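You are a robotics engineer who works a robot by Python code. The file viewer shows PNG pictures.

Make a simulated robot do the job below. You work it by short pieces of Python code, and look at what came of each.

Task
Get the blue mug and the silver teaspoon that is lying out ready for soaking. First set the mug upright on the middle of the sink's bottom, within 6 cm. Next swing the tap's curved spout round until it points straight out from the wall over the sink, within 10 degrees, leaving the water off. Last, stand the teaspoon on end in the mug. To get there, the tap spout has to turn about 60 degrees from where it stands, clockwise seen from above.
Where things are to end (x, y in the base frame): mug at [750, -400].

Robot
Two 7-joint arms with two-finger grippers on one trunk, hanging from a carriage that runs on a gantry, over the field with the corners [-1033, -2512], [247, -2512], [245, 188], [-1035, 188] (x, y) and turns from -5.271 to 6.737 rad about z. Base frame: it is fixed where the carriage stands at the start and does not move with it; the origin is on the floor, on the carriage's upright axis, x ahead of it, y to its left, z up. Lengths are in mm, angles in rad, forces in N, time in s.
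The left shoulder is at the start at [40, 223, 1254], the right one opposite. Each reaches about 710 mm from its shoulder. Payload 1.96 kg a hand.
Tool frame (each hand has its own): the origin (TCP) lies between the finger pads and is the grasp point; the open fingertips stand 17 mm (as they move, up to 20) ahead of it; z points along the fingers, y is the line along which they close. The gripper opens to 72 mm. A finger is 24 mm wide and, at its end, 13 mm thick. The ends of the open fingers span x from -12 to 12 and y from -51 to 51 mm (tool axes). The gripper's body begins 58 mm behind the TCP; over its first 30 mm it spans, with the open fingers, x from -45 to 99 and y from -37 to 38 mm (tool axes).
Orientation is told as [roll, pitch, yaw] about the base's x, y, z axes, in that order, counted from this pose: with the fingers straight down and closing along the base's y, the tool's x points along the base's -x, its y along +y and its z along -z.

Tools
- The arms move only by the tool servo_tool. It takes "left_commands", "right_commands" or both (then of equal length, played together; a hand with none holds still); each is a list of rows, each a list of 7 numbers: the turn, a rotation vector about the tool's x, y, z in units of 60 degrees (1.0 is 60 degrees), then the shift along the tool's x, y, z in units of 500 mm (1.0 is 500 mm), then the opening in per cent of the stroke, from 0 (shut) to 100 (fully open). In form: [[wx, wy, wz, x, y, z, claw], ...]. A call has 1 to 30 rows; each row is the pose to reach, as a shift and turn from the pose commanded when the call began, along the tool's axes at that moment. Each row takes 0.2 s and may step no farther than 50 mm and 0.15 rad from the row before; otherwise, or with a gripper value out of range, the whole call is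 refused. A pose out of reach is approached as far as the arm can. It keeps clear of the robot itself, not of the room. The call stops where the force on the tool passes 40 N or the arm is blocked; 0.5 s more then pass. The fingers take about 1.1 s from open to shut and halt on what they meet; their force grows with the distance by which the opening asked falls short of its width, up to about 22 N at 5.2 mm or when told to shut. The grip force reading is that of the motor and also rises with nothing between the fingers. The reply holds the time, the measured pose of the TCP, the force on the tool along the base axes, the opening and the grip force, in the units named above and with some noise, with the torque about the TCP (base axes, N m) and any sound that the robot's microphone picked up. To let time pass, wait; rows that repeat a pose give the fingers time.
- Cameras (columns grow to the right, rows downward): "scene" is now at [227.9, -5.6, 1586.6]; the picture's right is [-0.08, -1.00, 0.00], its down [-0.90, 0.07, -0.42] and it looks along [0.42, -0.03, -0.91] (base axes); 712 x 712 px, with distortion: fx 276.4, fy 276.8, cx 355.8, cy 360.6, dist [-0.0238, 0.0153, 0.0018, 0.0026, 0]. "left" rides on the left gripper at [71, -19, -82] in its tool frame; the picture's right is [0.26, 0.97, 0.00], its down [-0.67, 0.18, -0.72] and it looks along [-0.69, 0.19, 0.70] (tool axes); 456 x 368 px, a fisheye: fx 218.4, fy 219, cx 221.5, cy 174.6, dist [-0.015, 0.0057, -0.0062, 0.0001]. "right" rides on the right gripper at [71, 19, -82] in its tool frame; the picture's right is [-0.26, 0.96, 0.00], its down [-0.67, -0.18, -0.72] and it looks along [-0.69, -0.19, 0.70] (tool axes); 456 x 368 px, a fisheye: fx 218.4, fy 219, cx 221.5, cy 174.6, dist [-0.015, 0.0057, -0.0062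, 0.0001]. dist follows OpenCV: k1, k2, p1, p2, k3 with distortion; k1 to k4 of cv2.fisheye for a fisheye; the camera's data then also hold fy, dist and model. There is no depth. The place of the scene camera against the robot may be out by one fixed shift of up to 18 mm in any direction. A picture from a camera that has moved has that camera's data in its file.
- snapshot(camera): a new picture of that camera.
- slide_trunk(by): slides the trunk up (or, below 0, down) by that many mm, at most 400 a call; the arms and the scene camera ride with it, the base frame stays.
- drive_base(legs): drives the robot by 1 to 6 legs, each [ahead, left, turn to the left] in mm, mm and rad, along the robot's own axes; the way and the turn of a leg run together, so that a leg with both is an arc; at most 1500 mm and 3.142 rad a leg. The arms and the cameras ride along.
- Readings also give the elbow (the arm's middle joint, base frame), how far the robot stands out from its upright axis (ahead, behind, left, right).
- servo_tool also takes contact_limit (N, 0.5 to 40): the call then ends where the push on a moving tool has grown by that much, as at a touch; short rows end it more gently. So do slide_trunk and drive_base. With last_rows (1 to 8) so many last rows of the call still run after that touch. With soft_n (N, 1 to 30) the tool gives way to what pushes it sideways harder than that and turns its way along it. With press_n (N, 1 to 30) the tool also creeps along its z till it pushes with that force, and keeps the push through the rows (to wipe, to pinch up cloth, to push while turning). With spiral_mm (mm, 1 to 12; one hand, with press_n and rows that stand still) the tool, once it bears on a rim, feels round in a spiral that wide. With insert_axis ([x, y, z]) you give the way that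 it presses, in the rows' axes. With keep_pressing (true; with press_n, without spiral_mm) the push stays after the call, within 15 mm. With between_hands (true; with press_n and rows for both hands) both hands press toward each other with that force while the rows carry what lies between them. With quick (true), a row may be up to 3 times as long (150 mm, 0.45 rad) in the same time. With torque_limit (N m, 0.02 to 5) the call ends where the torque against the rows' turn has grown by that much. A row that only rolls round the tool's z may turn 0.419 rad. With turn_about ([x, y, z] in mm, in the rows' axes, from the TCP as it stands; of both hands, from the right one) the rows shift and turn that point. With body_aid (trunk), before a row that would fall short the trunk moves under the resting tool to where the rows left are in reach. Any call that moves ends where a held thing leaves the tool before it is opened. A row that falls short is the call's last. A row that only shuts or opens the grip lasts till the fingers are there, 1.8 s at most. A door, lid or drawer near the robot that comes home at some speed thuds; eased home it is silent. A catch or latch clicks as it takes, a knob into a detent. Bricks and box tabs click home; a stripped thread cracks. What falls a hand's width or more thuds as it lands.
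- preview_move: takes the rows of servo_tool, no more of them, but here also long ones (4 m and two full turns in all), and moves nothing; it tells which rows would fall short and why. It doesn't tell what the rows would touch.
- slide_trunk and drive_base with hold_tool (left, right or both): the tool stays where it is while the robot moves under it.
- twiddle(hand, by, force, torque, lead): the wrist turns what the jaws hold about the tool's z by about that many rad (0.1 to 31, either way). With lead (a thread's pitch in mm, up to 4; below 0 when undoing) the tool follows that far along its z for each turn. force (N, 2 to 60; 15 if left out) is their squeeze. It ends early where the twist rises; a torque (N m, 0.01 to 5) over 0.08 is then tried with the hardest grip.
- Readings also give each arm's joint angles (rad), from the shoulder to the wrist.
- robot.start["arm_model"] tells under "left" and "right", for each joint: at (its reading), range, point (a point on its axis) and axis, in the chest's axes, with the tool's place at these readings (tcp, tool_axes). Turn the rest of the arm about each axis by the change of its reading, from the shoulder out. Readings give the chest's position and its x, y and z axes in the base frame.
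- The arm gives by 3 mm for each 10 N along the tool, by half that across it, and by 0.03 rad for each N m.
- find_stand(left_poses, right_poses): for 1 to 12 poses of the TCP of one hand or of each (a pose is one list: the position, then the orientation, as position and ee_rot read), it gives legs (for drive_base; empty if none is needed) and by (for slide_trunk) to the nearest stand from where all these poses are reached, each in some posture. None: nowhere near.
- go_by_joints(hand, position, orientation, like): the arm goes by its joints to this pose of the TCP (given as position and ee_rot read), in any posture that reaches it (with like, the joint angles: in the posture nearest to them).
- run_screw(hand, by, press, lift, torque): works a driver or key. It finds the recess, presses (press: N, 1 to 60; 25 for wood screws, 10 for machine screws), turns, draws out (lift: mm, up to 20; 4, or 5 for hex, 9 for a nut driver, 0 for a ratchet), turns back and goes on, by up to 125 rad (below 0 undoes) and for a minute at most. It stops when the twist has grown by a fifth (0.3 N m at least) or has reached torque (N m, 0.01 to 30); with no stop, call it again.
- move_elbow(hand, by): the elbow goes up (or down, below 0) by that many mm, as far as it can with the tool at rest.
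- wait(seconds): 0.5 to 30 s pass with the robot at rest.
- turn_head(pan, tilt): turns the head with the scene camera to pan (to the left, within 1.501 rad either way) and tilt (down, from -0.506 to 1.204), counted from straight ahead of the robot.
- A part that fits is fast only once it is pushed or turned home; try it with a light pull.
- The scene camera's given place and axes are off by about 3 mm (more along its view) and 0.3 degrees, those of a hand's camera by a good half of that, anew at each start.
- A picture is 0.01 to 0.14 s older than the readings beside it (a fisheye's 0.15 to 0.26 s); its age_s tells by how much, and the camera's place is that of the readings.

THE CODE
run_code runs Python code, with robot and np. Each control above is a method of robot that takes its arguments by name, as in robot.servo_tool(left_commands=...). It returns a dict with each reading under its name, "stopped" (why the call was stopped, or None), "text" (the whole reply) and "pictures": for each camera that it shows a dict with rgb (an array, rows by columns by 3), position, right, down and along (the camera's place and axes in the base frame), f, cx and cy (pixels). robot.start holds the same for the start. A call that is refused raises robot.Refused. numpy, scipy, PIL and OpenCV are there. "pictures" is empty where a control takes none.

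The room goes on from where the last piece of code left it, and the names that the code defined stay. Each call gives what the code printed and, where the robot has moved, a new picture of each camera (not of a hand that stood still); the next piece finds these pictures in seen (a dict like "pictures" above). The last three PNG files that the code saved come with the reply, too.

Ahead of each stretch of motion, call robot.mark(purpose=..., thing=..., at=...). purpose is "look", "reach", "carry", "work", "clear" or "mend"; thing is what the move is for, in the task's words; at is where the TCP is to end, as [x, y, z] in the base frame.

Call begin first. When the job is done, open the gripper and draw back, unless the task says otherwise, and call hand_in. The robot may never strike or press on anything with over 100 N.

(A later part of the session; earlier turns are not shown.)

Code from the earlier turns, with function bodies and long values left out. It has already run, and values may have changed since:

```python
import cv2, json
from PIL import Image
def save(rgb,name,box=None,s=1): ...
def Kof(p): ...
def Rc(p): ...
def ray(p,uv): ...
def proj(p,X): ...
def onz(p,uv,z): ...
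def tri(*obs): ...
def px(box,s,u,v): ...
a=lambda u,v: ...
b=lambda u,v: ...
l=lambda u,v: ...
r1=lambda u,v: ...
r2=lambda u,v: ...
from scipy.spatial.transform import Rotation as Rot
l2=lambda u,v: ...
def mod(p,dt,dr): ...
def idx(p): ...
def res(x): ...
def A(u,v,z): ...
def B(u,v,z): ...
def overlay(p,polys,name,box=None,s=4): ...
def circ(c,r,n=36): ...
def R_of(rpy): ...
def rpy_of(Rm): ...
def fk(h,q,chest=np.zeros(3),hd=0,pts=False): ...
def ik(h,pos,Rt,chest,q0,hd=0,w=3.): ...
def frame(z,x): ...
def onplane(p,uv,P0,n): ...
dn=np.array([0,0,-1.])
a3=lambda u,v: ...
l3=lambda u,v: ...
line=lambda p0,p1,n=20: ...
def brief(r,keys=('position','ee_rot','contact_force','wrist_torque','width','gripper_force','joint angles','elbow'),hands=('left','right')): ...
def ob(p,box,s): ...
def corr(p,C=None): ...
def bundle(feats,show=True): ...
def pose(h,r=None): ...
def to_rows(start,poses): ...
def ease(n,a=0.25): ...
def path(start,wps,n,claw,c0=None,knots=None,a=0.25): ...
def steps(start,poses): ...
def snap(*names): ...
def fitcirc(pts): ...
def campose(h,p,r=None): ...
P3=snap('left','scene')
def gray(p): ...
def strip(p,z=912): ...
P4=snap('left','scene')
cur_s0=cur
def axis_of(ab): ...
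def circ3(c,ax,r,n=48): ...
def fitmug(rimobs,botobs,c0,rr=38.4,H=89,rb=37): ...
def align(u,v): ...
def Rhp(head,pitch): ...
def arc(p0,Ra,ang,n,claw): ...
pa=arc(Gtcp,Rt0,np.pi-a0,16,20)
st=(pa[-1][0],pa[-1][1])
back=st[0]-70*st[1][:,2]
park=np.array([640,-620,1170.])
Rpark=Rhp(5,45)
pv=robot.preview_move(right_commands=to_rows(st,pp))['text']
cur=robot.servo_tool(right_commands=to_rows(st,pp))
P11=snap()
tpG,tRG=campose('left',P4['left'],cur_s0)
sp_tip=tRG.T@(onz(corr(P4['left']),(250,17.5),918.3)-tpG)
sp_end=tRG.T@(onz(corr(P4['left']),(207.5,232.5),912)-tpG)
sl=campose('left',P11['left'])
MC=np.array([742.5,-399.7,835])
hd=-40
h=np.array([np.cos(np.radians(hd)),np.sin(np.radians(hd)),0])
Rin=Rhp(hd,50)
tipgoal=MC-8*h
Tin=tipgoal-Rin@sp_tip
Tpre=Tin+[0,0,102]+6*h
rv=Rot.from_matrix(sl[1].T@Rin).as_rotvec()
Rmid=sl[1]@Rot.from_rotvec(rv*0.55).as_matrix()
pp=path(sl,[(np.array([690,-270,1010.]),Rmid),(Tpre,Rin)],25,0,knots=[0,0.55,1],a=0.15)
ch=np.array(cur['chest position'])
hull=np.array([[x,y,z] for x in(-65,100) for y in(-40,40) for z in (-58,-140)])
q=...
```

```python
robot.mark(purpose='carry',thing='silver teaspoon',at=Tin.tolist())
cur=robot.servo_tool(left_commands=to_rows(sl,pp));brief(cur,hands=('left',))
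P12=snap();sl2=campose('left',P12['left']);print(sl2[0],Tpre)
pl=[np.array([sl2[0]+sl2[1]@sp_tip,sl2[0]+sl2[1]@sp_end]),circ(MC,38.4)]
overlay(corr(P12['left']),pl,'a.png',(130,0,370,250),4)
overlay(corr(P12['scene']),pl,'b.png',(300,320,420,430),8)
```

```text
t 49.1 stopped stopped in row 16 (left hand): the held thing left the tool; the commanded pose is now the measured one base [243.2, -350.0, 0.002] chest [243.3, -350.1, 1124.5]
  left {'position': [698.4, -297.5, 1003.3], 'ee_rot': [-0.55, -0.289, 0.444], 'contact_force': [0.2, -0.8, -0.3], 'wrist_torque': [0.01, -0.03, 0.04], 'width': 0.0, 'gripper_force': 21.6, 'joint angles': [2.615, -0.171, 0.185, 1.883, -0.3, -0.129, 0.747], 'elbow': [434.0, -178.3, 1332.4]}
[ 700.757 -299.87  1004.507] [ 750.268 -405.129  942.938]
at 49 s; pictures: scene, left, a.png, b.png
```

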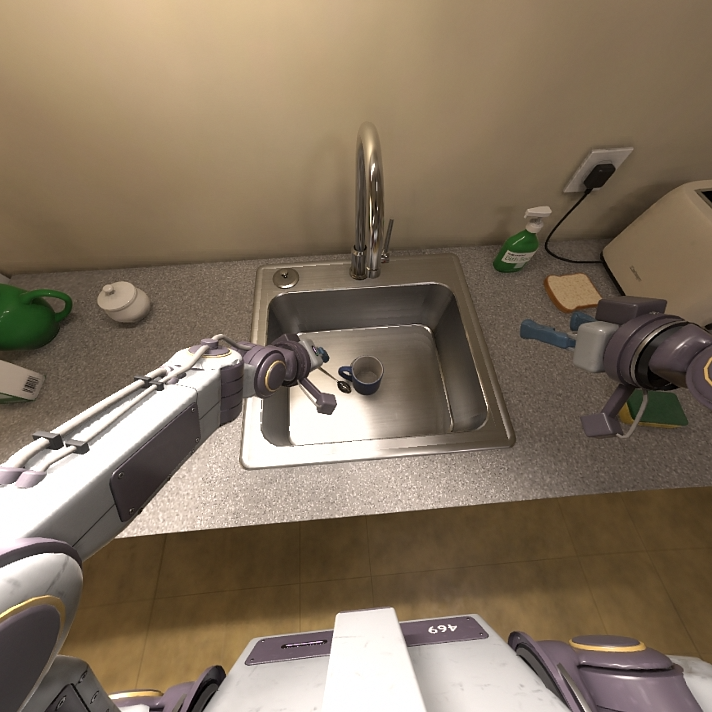

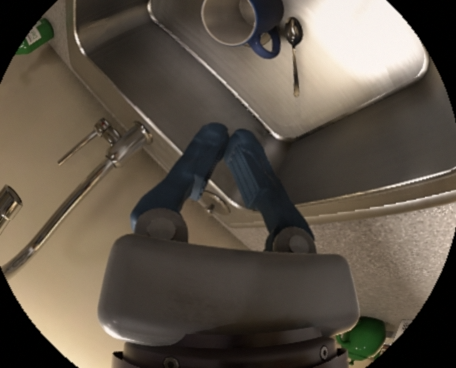

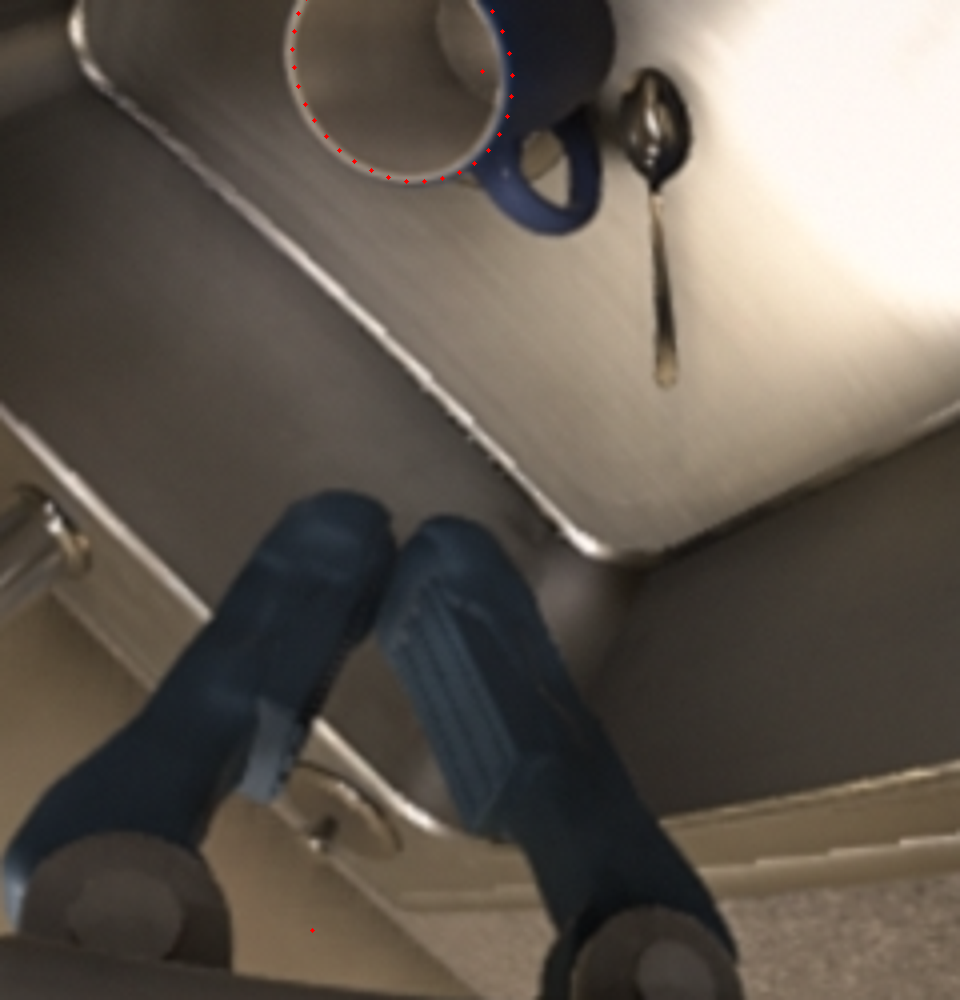

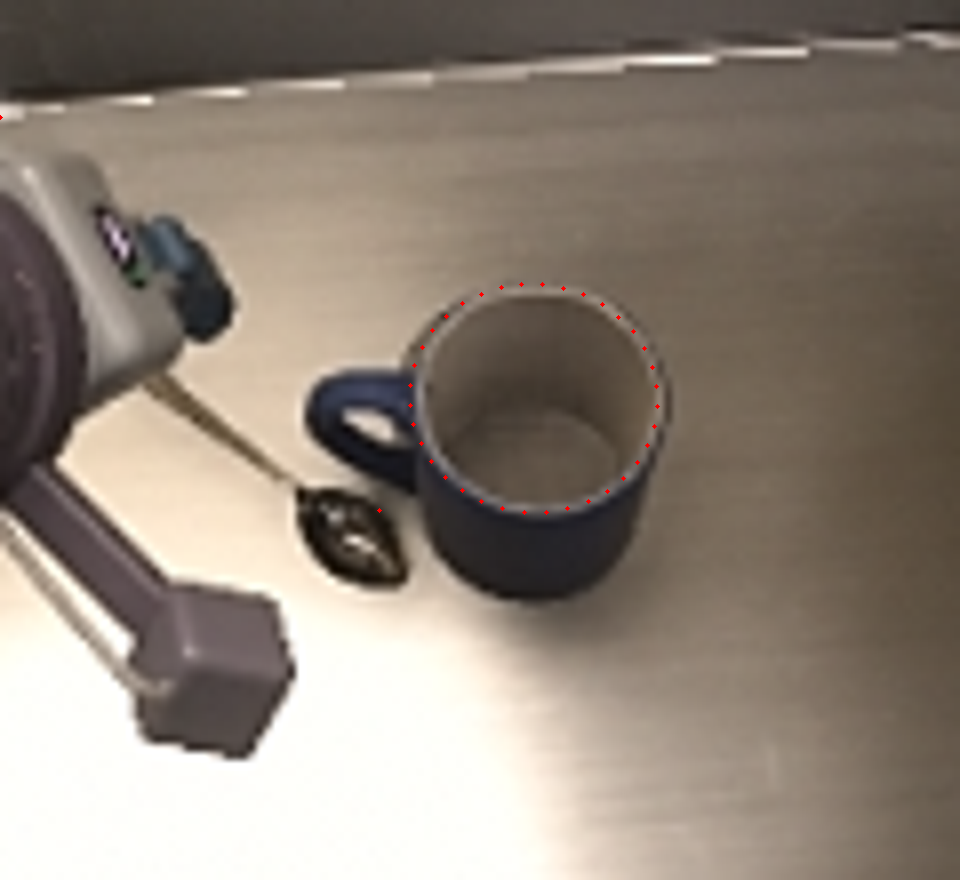

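```python
print(cur['text'][-500:])
cur=robot.wait(seconds=0.5);print(cur['text'][-300:])
P13=snap()
save(P13['left']['rgb'],'a.png',(240,0,340,110),9)
save(P13['scene']['rgb'],'b.png',(305,350,375,410),14)
```

```text
65]
right_elbow: [339.2, -780.9, 1269.6]
left joints allow a turn about the tool's z of: [0.698, -2.793]
trunk travel left (down, up): [-448.0, 392.0]
robot x, y, heading: [243.2, -350.0, 0.002]
stands out: [479.0, 94.0, 281.0, 503.0]
chest position: [243.3, -350.1, 1124.5]
chest axes: [[1.0, 0.0031, 0.0], [-0.0031, 1.0, -0.0001], [0.0, 0.0001, 1.0]]
head pan, tilt: [-0.082, 1.136]
heard: thud
stopped in row 16 (left hand): the held thing left the tool; the commanded pose is now the measured one
lbow: [339.2, -780.9, 1269.6]
trunk travel left (down, up): [-448.0, 392.0]
robot x, y, heading: [243.2, -350.0, 0.002]
stands out: [479.0, 94.0, 282.0, 503.0]
chest position: [243.3, -350.0, 1124.4]
chest axes: [[1.0, 0.003, 0.0], [-0.003, 1.0, 0.0], [0.0, 0.0, 1.0]]
head pan, tilt: [-0.082, 1.136]
at 50 s; pictures: scene, a.png, b.png
```

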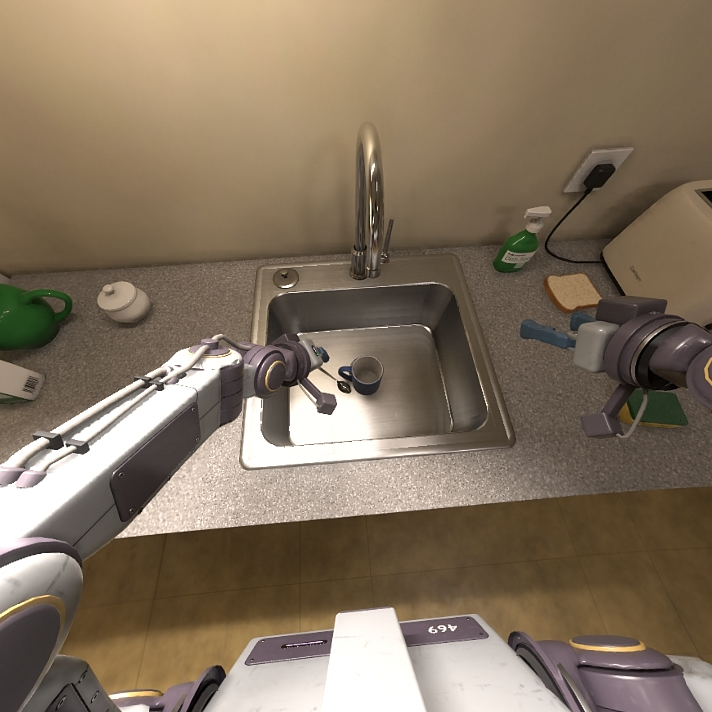

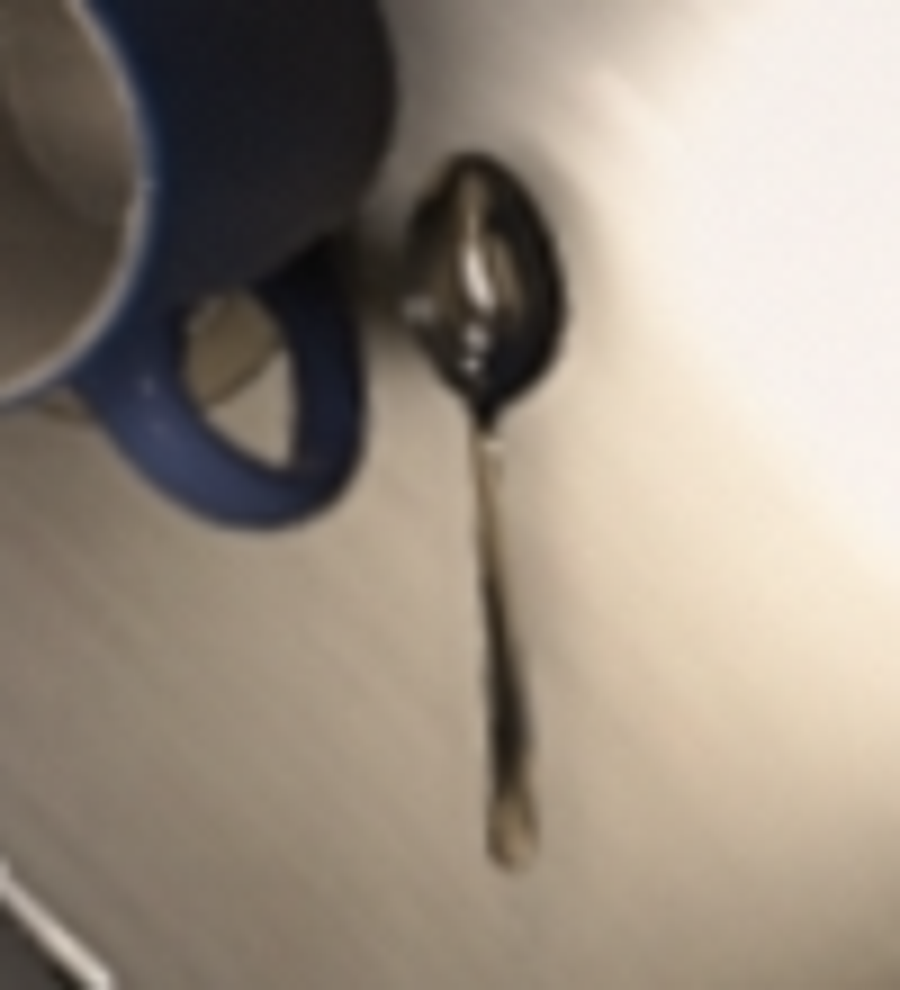

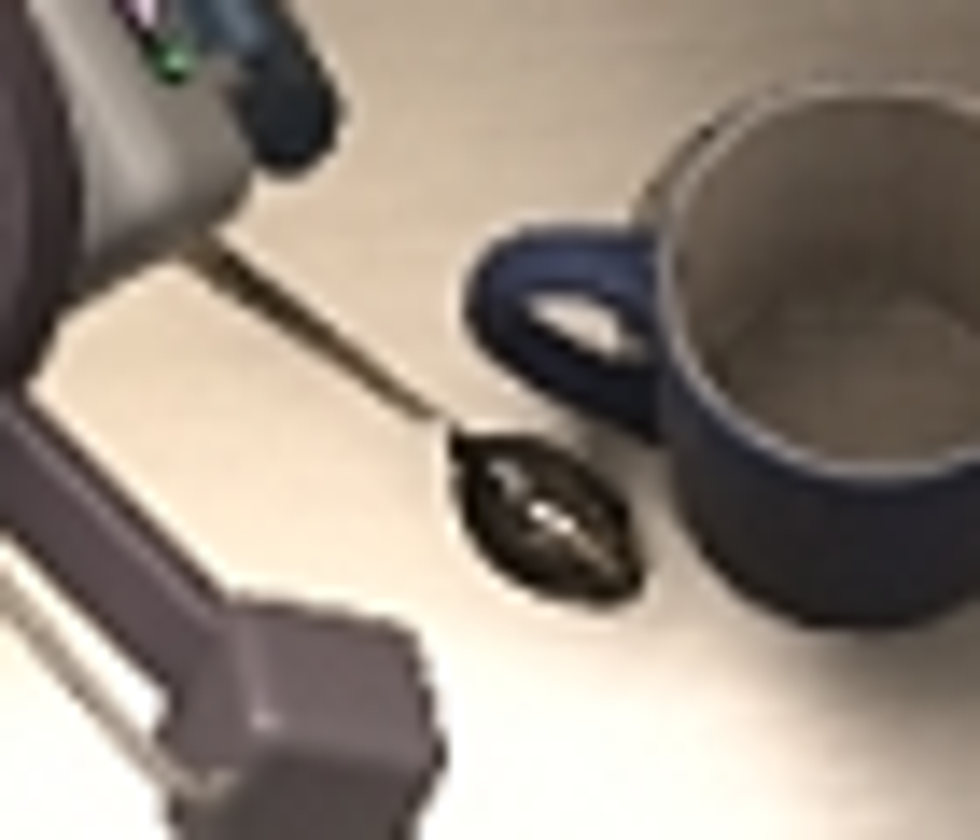

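```python
l6=ob(corr(P13['left']),(240,0),9);a6=ob(corr(P13['scene']),(305,350),14)
print(P13['left']['position'])
for nm,uv in dict(tip=(472,152),neck=(486,430),end=(514,872)).items(): print(nm,[onz(*l6(*uv),z).round(1) for z in (746,755,764)])
print(tri(l6(472,152),a6(640,592)),tri(l6(486,430),a6(450,430)))
tipB=onz(*l6(472,152),750);endB=onz(*l6(514,872),750);s2=(tipB-endB);print(np.linalg.norm(s2));s2/=np.linalg.norm(s2);print(s2)
le=np.radians(12);Rg=frame(s2*np.sin(le)+dn*np.cos(le),s2);Gg=endB+50*s2;Gg[2]=764
q0=np.array(cur['left_joint angles'])
for hd_,dz in((0,0),(0,-80),(-0.15,0),(-0.25,0),(-0.35,0)):
    c_=ch+[0,0,dz];q,e,er=ik('left',Gg,Rg,c_,q0,hd_);print(hd_,dz,q,round(e,1),round(er,3),fk('left',q,c_,hd_,pts=True)[2][3:6].round().tolist())
```

```text
[ 607.5 -315.  1060.8]
tip [array([ 718.4, -357. ,  746. ]), array([ 715.2, -355.8,  755. ]), array([ 712. , -354.6,  764. ])]
neck [array([ 753.6, -321.9,  746. ]), array([ 749.5, -321.7,  755. ]), array([ 745.3, -321.5,  764. ])]
end [array([ 811.8, -256.8,  746. ]), array([ 805.9, -258.4,  755. ]), array([ 800.1, -260.1,  764. ])]
(array([ 715.7, -356.4,  751. ]), [0.9, 0.9]) (array([ 750. , -321.8,  753.7]), [0.0, 0.0])
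135.26633218194212
[-0.682 -0.732  0.   ]
0 0 [ 1.327 -0.238  0.126  0.215 -0.    -1.177  1.032] 25.2 0.047 [[520.0, -192.0, 1036.0], [709.0, -242.0, 973.0], [769.0, -260.0, 942.0]]
0 -80 [ 1.479 -0.243  0.161  0.23  -0.    -1.339  1.058] 8.6 0.017 [[530.0, -194.0, 994.0], [725.0, -246.0, 957.0], [789.0, -265.0, 935.0]]
-0.15 0 [ 1.369 -0.083  0.165  0.322 -0.002 -1.151  1.03 ] 1.6 0.003 [[556.0, -198.0, 1045.0], [740.0, -249.0, 968.0], [798.0, -267.0, 934.0]]
-0.25 0 [ 1.574  0.058  0.158  0.756 -0.034 -0.927  1.048] 0.3 0.001 [[590.0, -198.0, 1098.0], [751.0, -248.0, 980.0], [799.0, -268.0, 933.0]]
-0.35 0 [ 1.678  0.177  0.111  0.987 -0.069 -0.8    1.061] 0.1 0.0 [[613.0, -203.0, 1124.0], [758.0, -248.0, 986.0], [799.0, -268.0, 933.0]]
at 50 s; pictures: none, as the robot has not moved
```

```python
tipB=np.array([715.7,-356.4,751]);endB=onz(*l6(514,872),745.5);s2=(tipB-endB)*[1,1,0];s2/=np.linalg.norm(s2)
le=np.radians(14);Rg=frame(s2*np.sin(le)+dn*np.cos(le),s2);Gg=endB+51*s2;Gg[2]=764;print(Gg)
robot.mark(purpose='mend',thing='silver teaspoon',at=Gg.tolist())
cur=robot.drive_base(legs=[[0,0,-0.3]],hold_tool='left');brief(cur)
P14=snap();sl=campose('left',P14['left'])
preG=Gg+[0,0,40]
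pp=path(sl,[(np.array([760,-296,900.]),Rg),(preG,Rg)],13,32,a=0.3);print(steps(sl,pp))
pv=robot.preview_move(left_commands=to_rows(sl,pp+[(Gg-[0,0,5],Rg,30)]))['text'];print(pv)
```

```text
[ 776.637 -293.345  764.   ]
t 52.9 stopped None base [242.7, -346.5, -0.293] chest [243.3, -349.9, 1124.4]
  left {'position': [698.5, -297.1, 1003.3], 'ee_rot': [-0.553, -0.286, 0.441], 'contact_force': [0.1, -0.5, -0.4], 'wrist_torque': [0.02, 0.0, -0.01], 'width': 0.0, 'gripper_force': 21.5, 'joint angles': [2.772, 0.017, -0.065, 2.203, -0.271, -0.007, 0.674], 'elbow': [460.4, -176.0, 1357.0]}
  right {'position': [541.6, -723.0, 1168.9], 'ee_rot': [0.001, -0.788, -0.216], 'contact_force': [-0.6, 0.3, 0.1], 'wrist_torque': [-0.01, -0.02, -0.02], 'width': 54.1, 'gripper_force': 0.1, 'joint angles': [2.875, 1.025, 1.002, 2.135, 1.281, -0.187, -0.565], 'elbow': [205.4, -792.8, 1270.5]}
(np.float64(34.5), np.float64(0.125))
every row is in reach
at 53 s; pictures: scene, right
```

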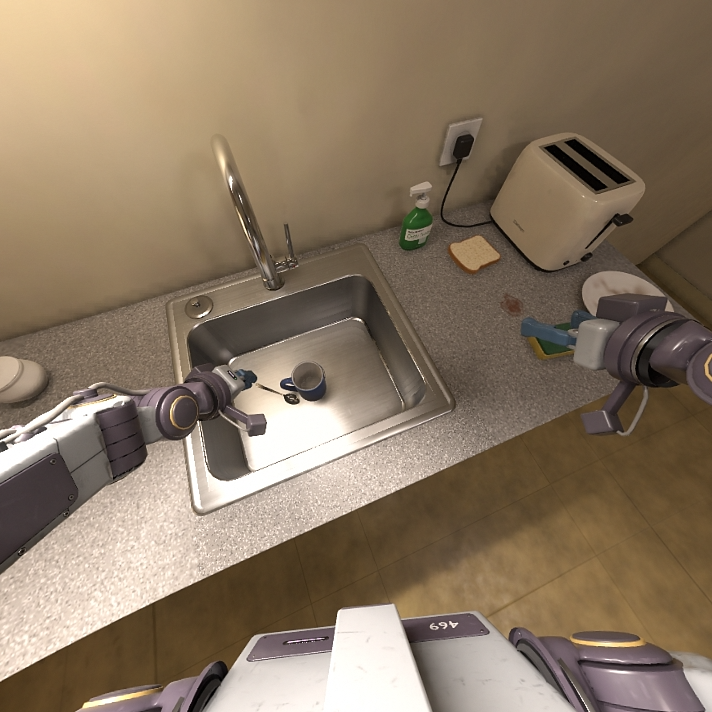

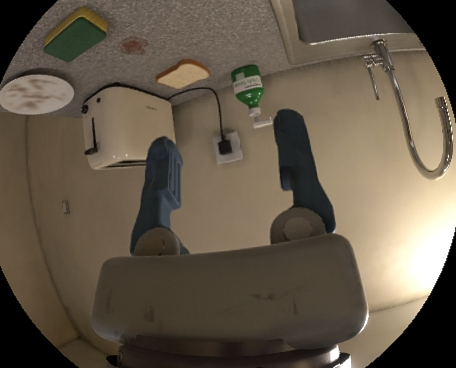

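```python
cur=robot.servo_tool(left_commands=to_rows(sl,pp));brief(cur,hands=('left',))
P15=snap();sl=campose('left',P15['left']);print(sl[0],preG)
overlay(corr(P15['left']),[np.array([tipB,endB]),circ(MC,38.4)],'a.png',(100,0,340,250),4)
save(P15['scene']['rgb'],'b.png',(150,300,350,450),5)
```

```text
t 55.9 stopped None base [242.7, -346.5, -0.293] chest [243.3, -350.0, 1124.4]
  left {'position': [778.1, -293.7, 804.7], 'ee_rot': [0.001, 0.246, 0.802], 'contact_force': [-0.2, 0.6, -0.2], 'wrist_torque': [-0.01, -0.01, -0.01], 'width': 22.6, 'gripper_force': 0.1, 'joint angles': [1.747, 0.129, 0.084, 0.965, -0.161, -0.909, 1.115], 'elbow': [599.8, -196.6, 1141.2]}
[ 777.282 -294.288  803.097] [ 776.637 -293.345  804.   ]
at 56 s; pictures: scene, left, a.png, b.png
```

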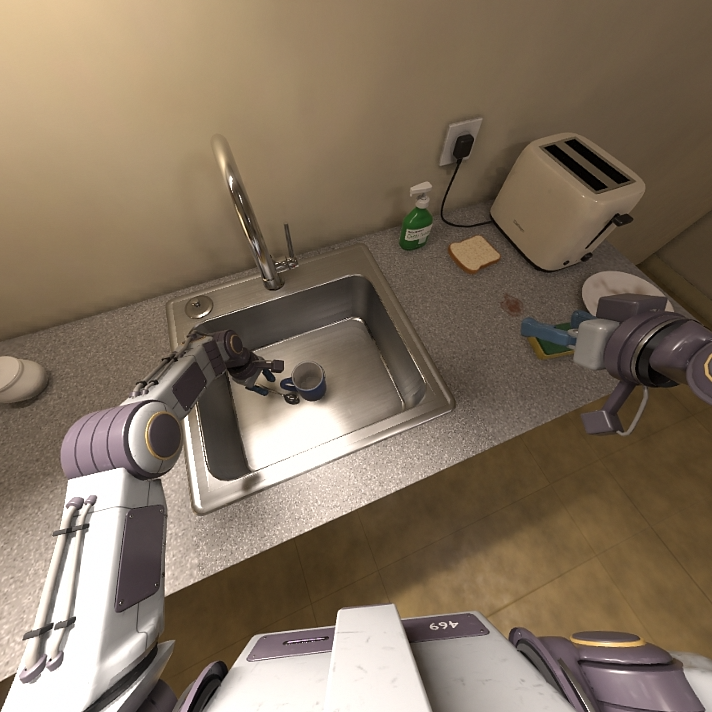

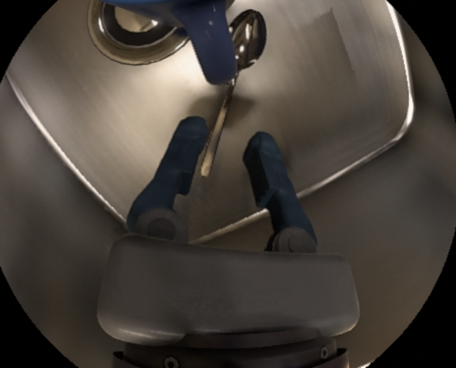

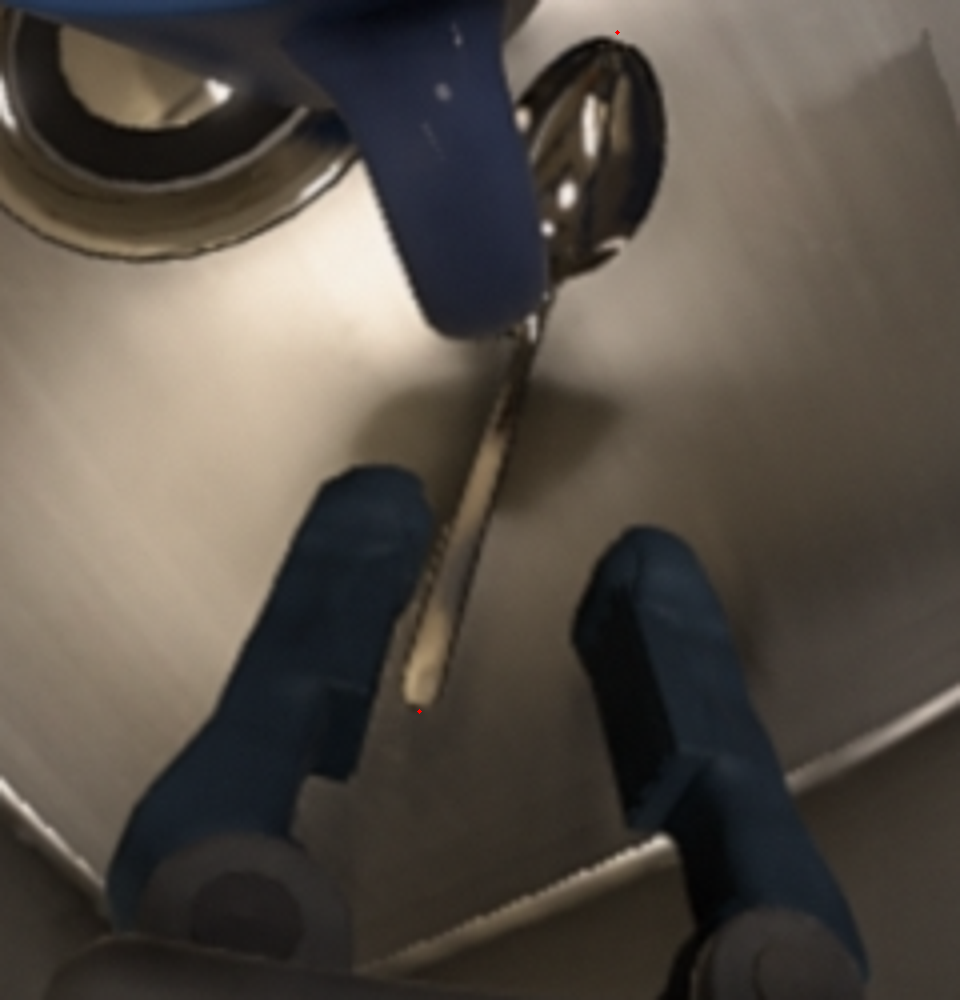

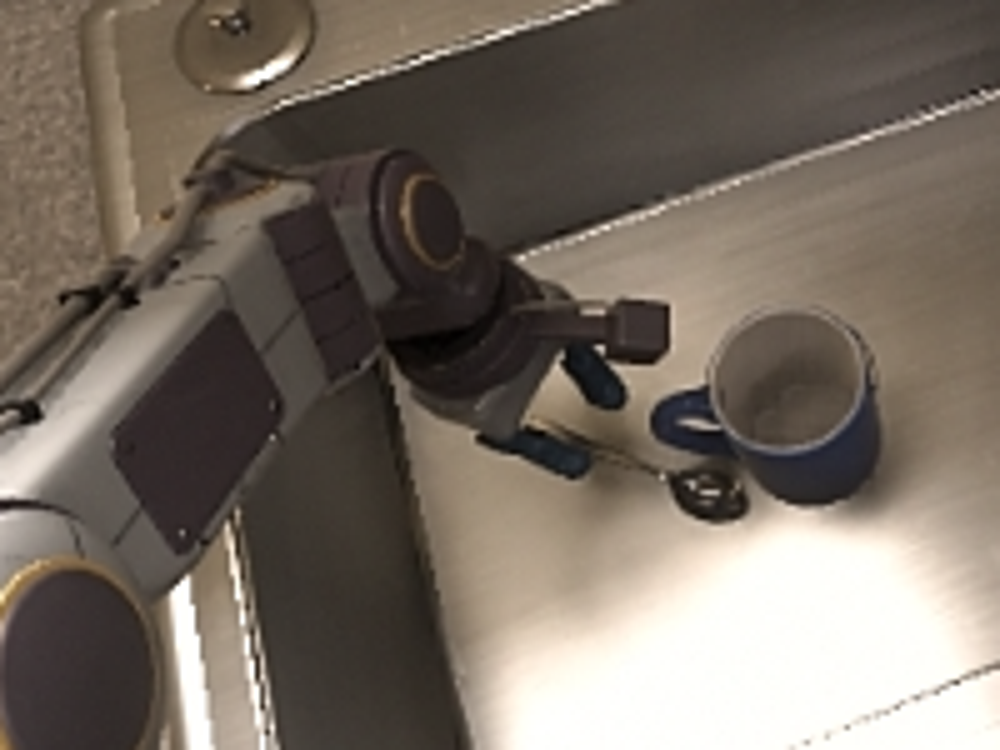

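```python
l7=ob(corr(P15['left']),(100,0),4)
print(tri(l6(514,872),l7(418,708)),tri(l6(472,152),l7(612,37)))
endB=onz(*l7(418,708),745.5);midB=onz(*l7(497,440),753.5);tipB=onz(*l7(612,37),752);print(endB,midB,tipB,np.linalg.norm(tipB-endB))
s2=(tipB-endB)*[1,1,0];s2/=np.linalg.norm(s2)
Rg2=frame(s2*np.sin(le)+dn*np.cos(le),s2);Gg=endB+50*s2;Gg[2]=764;print(Gg)
mid=Gg+[0,0,11];st=(sl[0],Rg)
cur=robot.servo_tool(left_commands=to_rows(st,path(st,[(mid,Rg2)],3,32)));brief(cur,hands=('left',))
if not cur['stopped']:
    st=(mid,Rg2)
    cur=robot.servo_tool(left_commands=to_rows(st,[(mid-[0,0,2*i],Rg2,32) for i in range(1,10)]),contact_limit=2.5);brief(cur,hands=('left',))
P16=snap();print(campose('left',P16['left'])[0])
```

```text
(array([ 812.7, -256.6,  744.2]), [0.3, 0.3]) (array([ 716.8, -356.2,  750.6]), [0.2, 0.2])
[ 812.007 -257.528  745.5  ] [ 768.757 -302.06   753.5  ] [ 717.194 -355.878  752.   ] 136.76454340183864
[ 777.305 -293.524  764.   ]
t 57.0 stopped None base [242.7, -346.5, -0.293] chest [243.3, -350.0, 1124.4]
  left {'position': [776.2, -290.9, 776.3], 'ee_rot': [0.0, 0.244, 0.802], 'contact_force': [1.0, 1.1, -0.3], 'wrist_torque': [-0.01, 0.03, -0.05], 'width': 22.6, 'gripper_force': 0.0, 'joint angles': [1.649, 0.129, 0.096, 0.876, -0.157, -0.902, 1.103], 'elbow': [603.6, -198.8, 1117.4]}
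t 59.5 stopped stopped in row 9 (left hand): the force on the tool changed by as much as was asked; the commanded pose now lies on the row's line, as far along as the tool got base [242.7, -346.5, -0.293] chest [243.3, -350.0, 1124.4]
  left {'position': [777.1, -291.4, 760.5], 'ee_rot': [0.0, 0.244, 0.802], 'contact_force': [-0.4, -0.9, 0.5], 'wrist_torque': [-0.06, 0.0, -0.01], 'width': 22.6, 'gripper_force': 0.0, 'joint angles': [1.585, 0.126, 0.105, 0.81, -0.154, -0.906, 1.096], 'elbow': [605.1, -196.7, 1102.3]}
[ 777.172 -292.209  760.376]
at 60 s; pictures: scene, left
```

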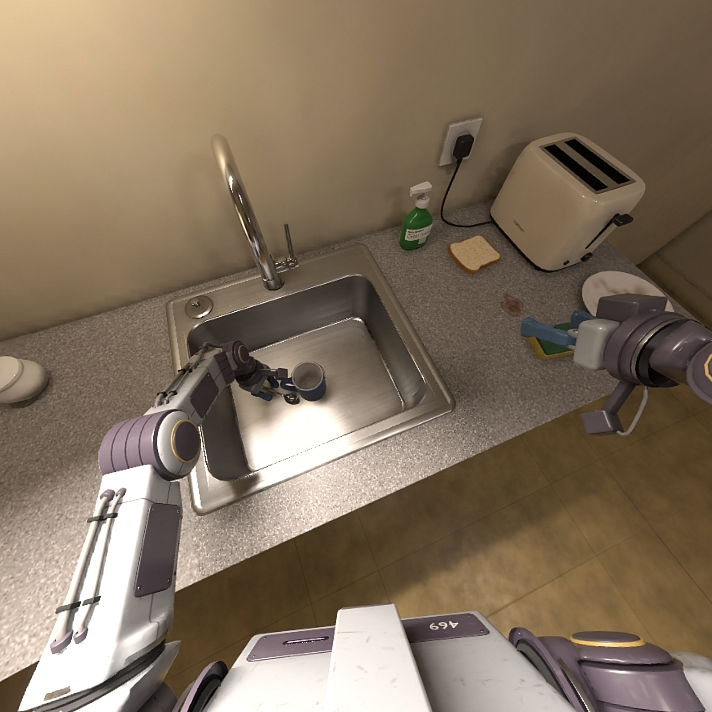

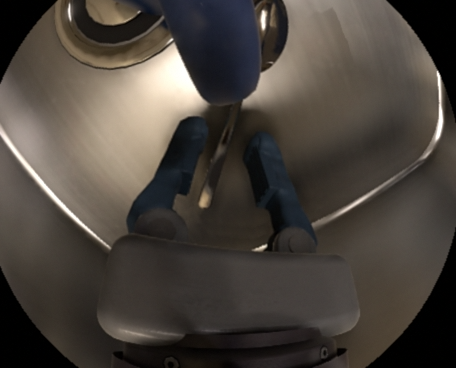

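```python
cur=robot.servo_tool(left_commands=[[0,0,0,0,0,0,0]]*2);brief(cur,hands=('left',))
P17=snap();cur_s1=cur
save(P17['left']['rgb'],'a.png',(140,0,320,240),4.5)
```

```text
t 60.7 stopped None base [242.7, -346.5, -0.293] chest [243.3, -349.9, 1124.4]
  left {'position': [777.1, -291.2, 761.0], 'ee_rot': [0.0, 0.243, 0.802], 'contact_force': [-0.4, -0.7, 2.3], 'wrist_torque': [0.01, 0.04, 0.01], 'width': 6.0, 'gripper_force': 20.6, 'joint angles': [1.587, 0.126, 0.105, 0.81, -0.154, -0.908, 1.096], 'elbow': [602.0, -198.1, 1101.8]}
at 61 s; pictures: scene, left, a.png
```

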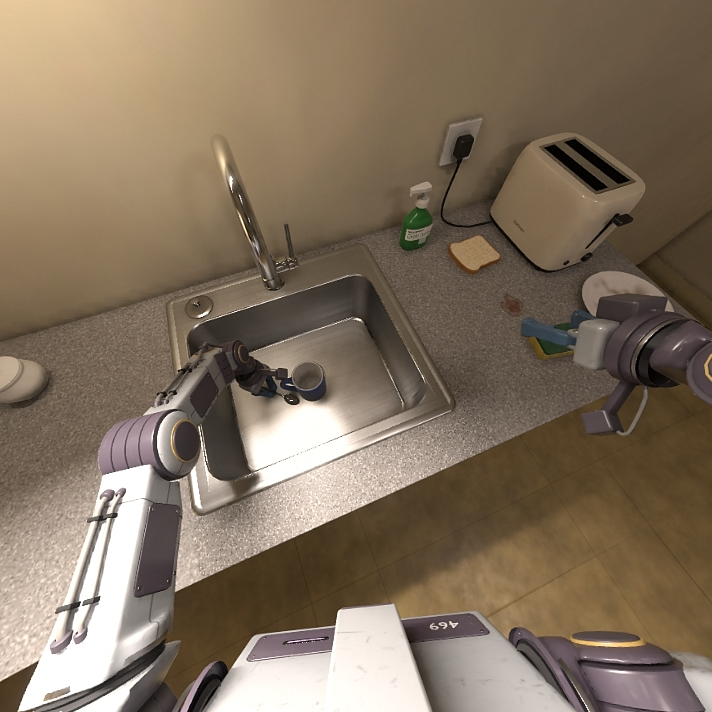

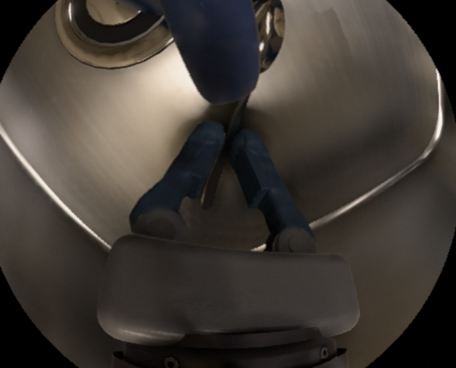

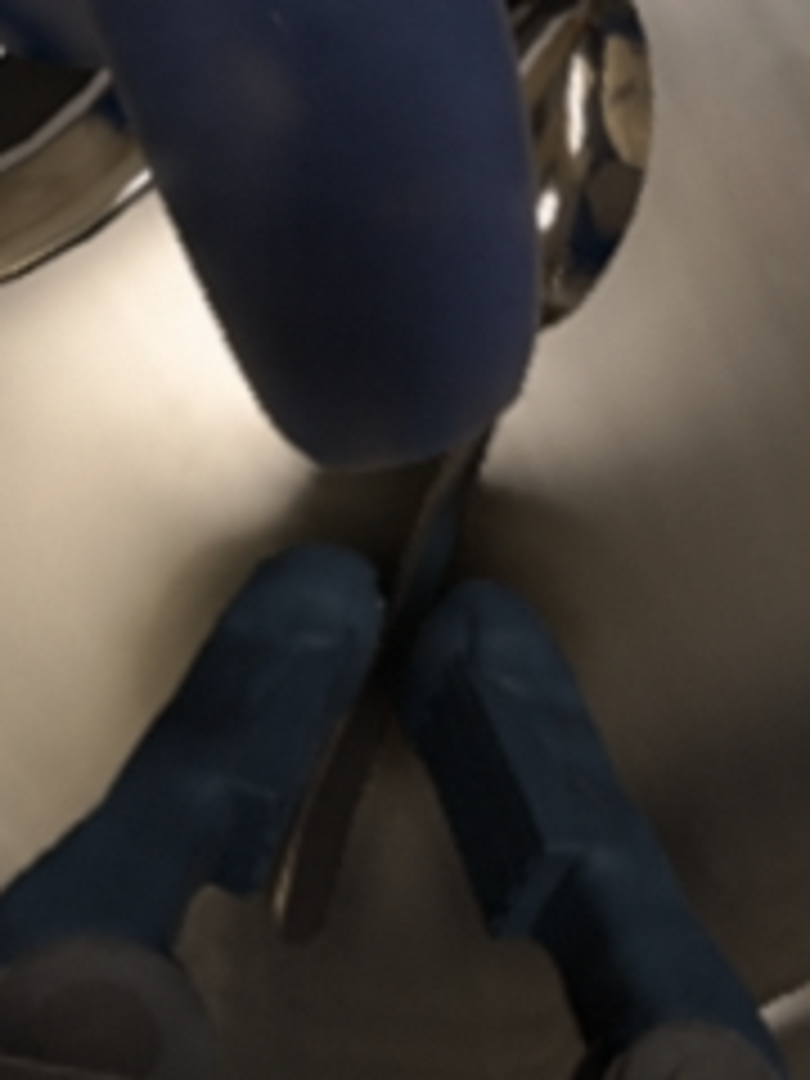

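```python
tpG,tRG=campose('left',P17['left']);st=(tpG,Rg2)
out1=tpG+[-58,4,35]
pp=path(st,[(tpG+[-8,2,4],Rg2),(tpG+[-38,4,9],Rg2),(out1,Rg2)],8,0,a=0.3)
cur=robot.servo_tool(left_commands=to_rows(st,pp));brief(cur,hands=('left',))
P18=snap()
save(np.clip((P18['left']['rgb']/255.)**0.7*255,0,255),'a.png',(140,0,320,240),4.5)
save(P18['scene']['rgb'],'b.png',(220,340,340,440),8)
```

```text
t 62.0 stopped stopped in row 5 (left hand): the held thing left the tool; the commanded pose is now the measured one base [242.7, -346.5, -0.293] chest [243.3, -350.0, 1124.4]
  left {'position': [738.5, -287.9, 770.8], 'ee_rot': [-0.002, 0.241, 0.802], 'contact_force': [0.5, -0.6, -0.2], 'wrist_torque': [0.01, 0.0, 0.0], 'width': 0.0, 'gripper_force': 21.2, 'joint angles': [1.772, 0.122, 0.066, 1.189, -0.15, -0.705, 1.089], 'elbow': [601.6, -195.4, 1150.1]}
at 62 s; pictures: scene, left, a.png, b.png
```

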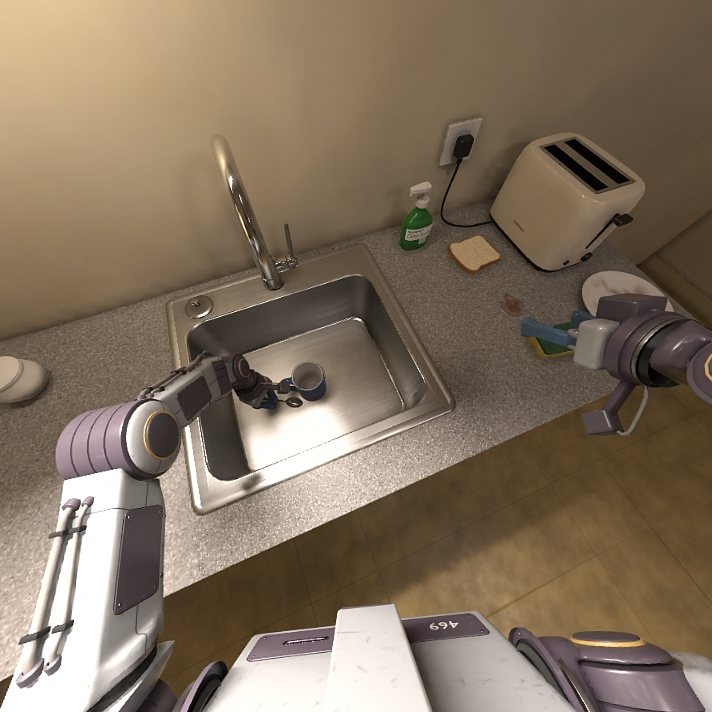

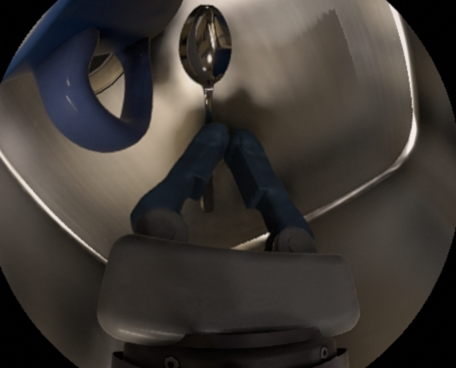

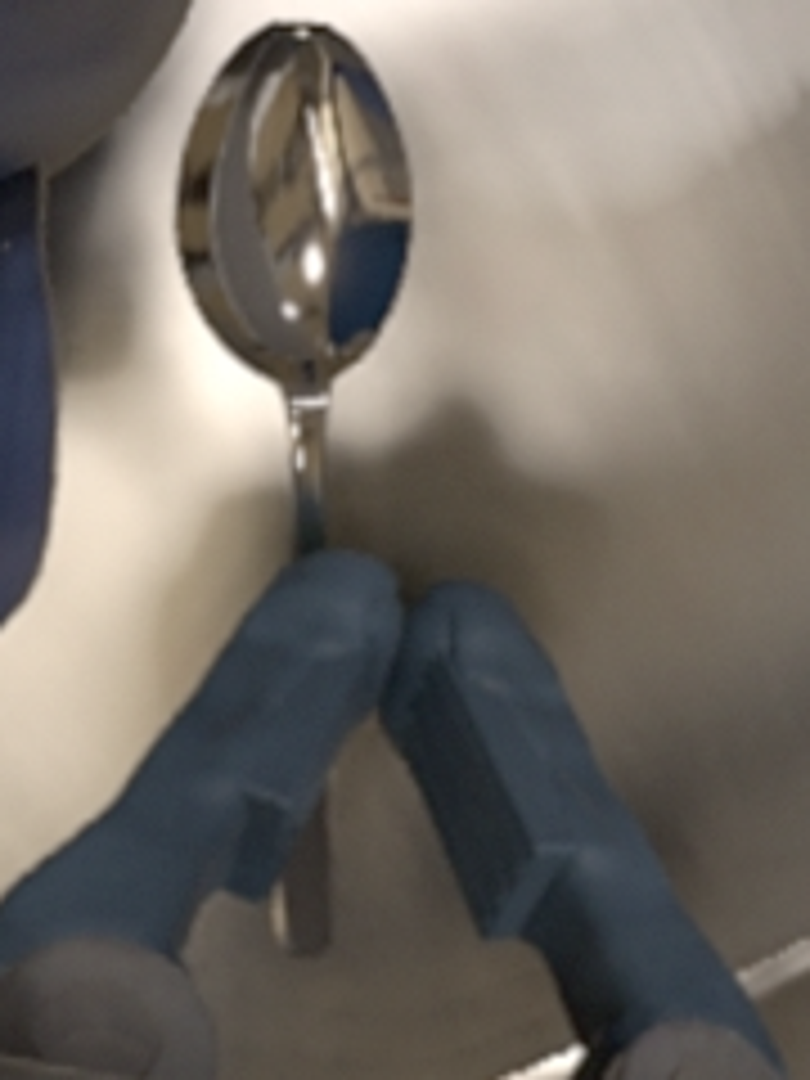

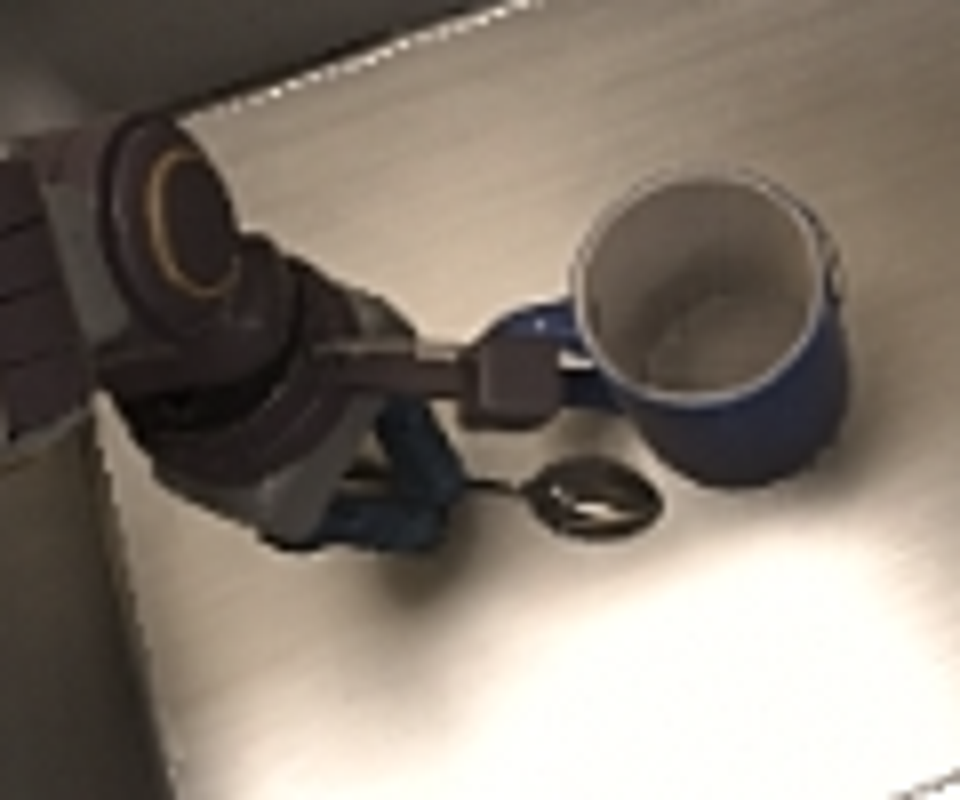

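```python
def toolcam(p,h='left'):
    q=dict(p);sg=1 if h=='left' else -1
    q['position']=np.array([71,-19*sg,-82.])
    r_=np.array([0.2617*sg,0.9651,0]);al=np.array([-0.6903,0.1872*sg,0.6989]);al-=r_*(al@r_);al/=np.linalg.norm(al)
    q['right']=r_;q['along']=al;q['down']=np.cross(al,r_);return q
def rect(p,x0,g=0.7):
    y=np.arange(-30,30,0.1);z=np.arange(-30,30,0.1);Y,Z=np.meshgrid(y,z)
    X=np.stack([0*Y+x0,Y,Z],-1);uv=proj(toolcam(p),X.reshape(-1,3)).reshape(*Y.shape,2).astype(np.float32)
    im=cv2.remap(((p['rgb']/255.)**g*255).astype(np.uint8),uv[...,0],uv[...,1],cv2.INTER_CUBIC)
    im=np.ascontiguousarray(im)
    for k in range(0,600,50):
        im[k,::5]=[255,0,0];im[::5,k]=[255,0,0]
    return im
Image.fromarray(np.vstack([np.hstack([rect(p,x0) for x0 in (12,0,-12)]) for p in (P11['left'],P3['left'])])).save('a.png')
save(P11['left']['rgb'],'b.png',(180,110,280,220),10)
```

```text
at 62 s; pictures: a.png, b.png
```

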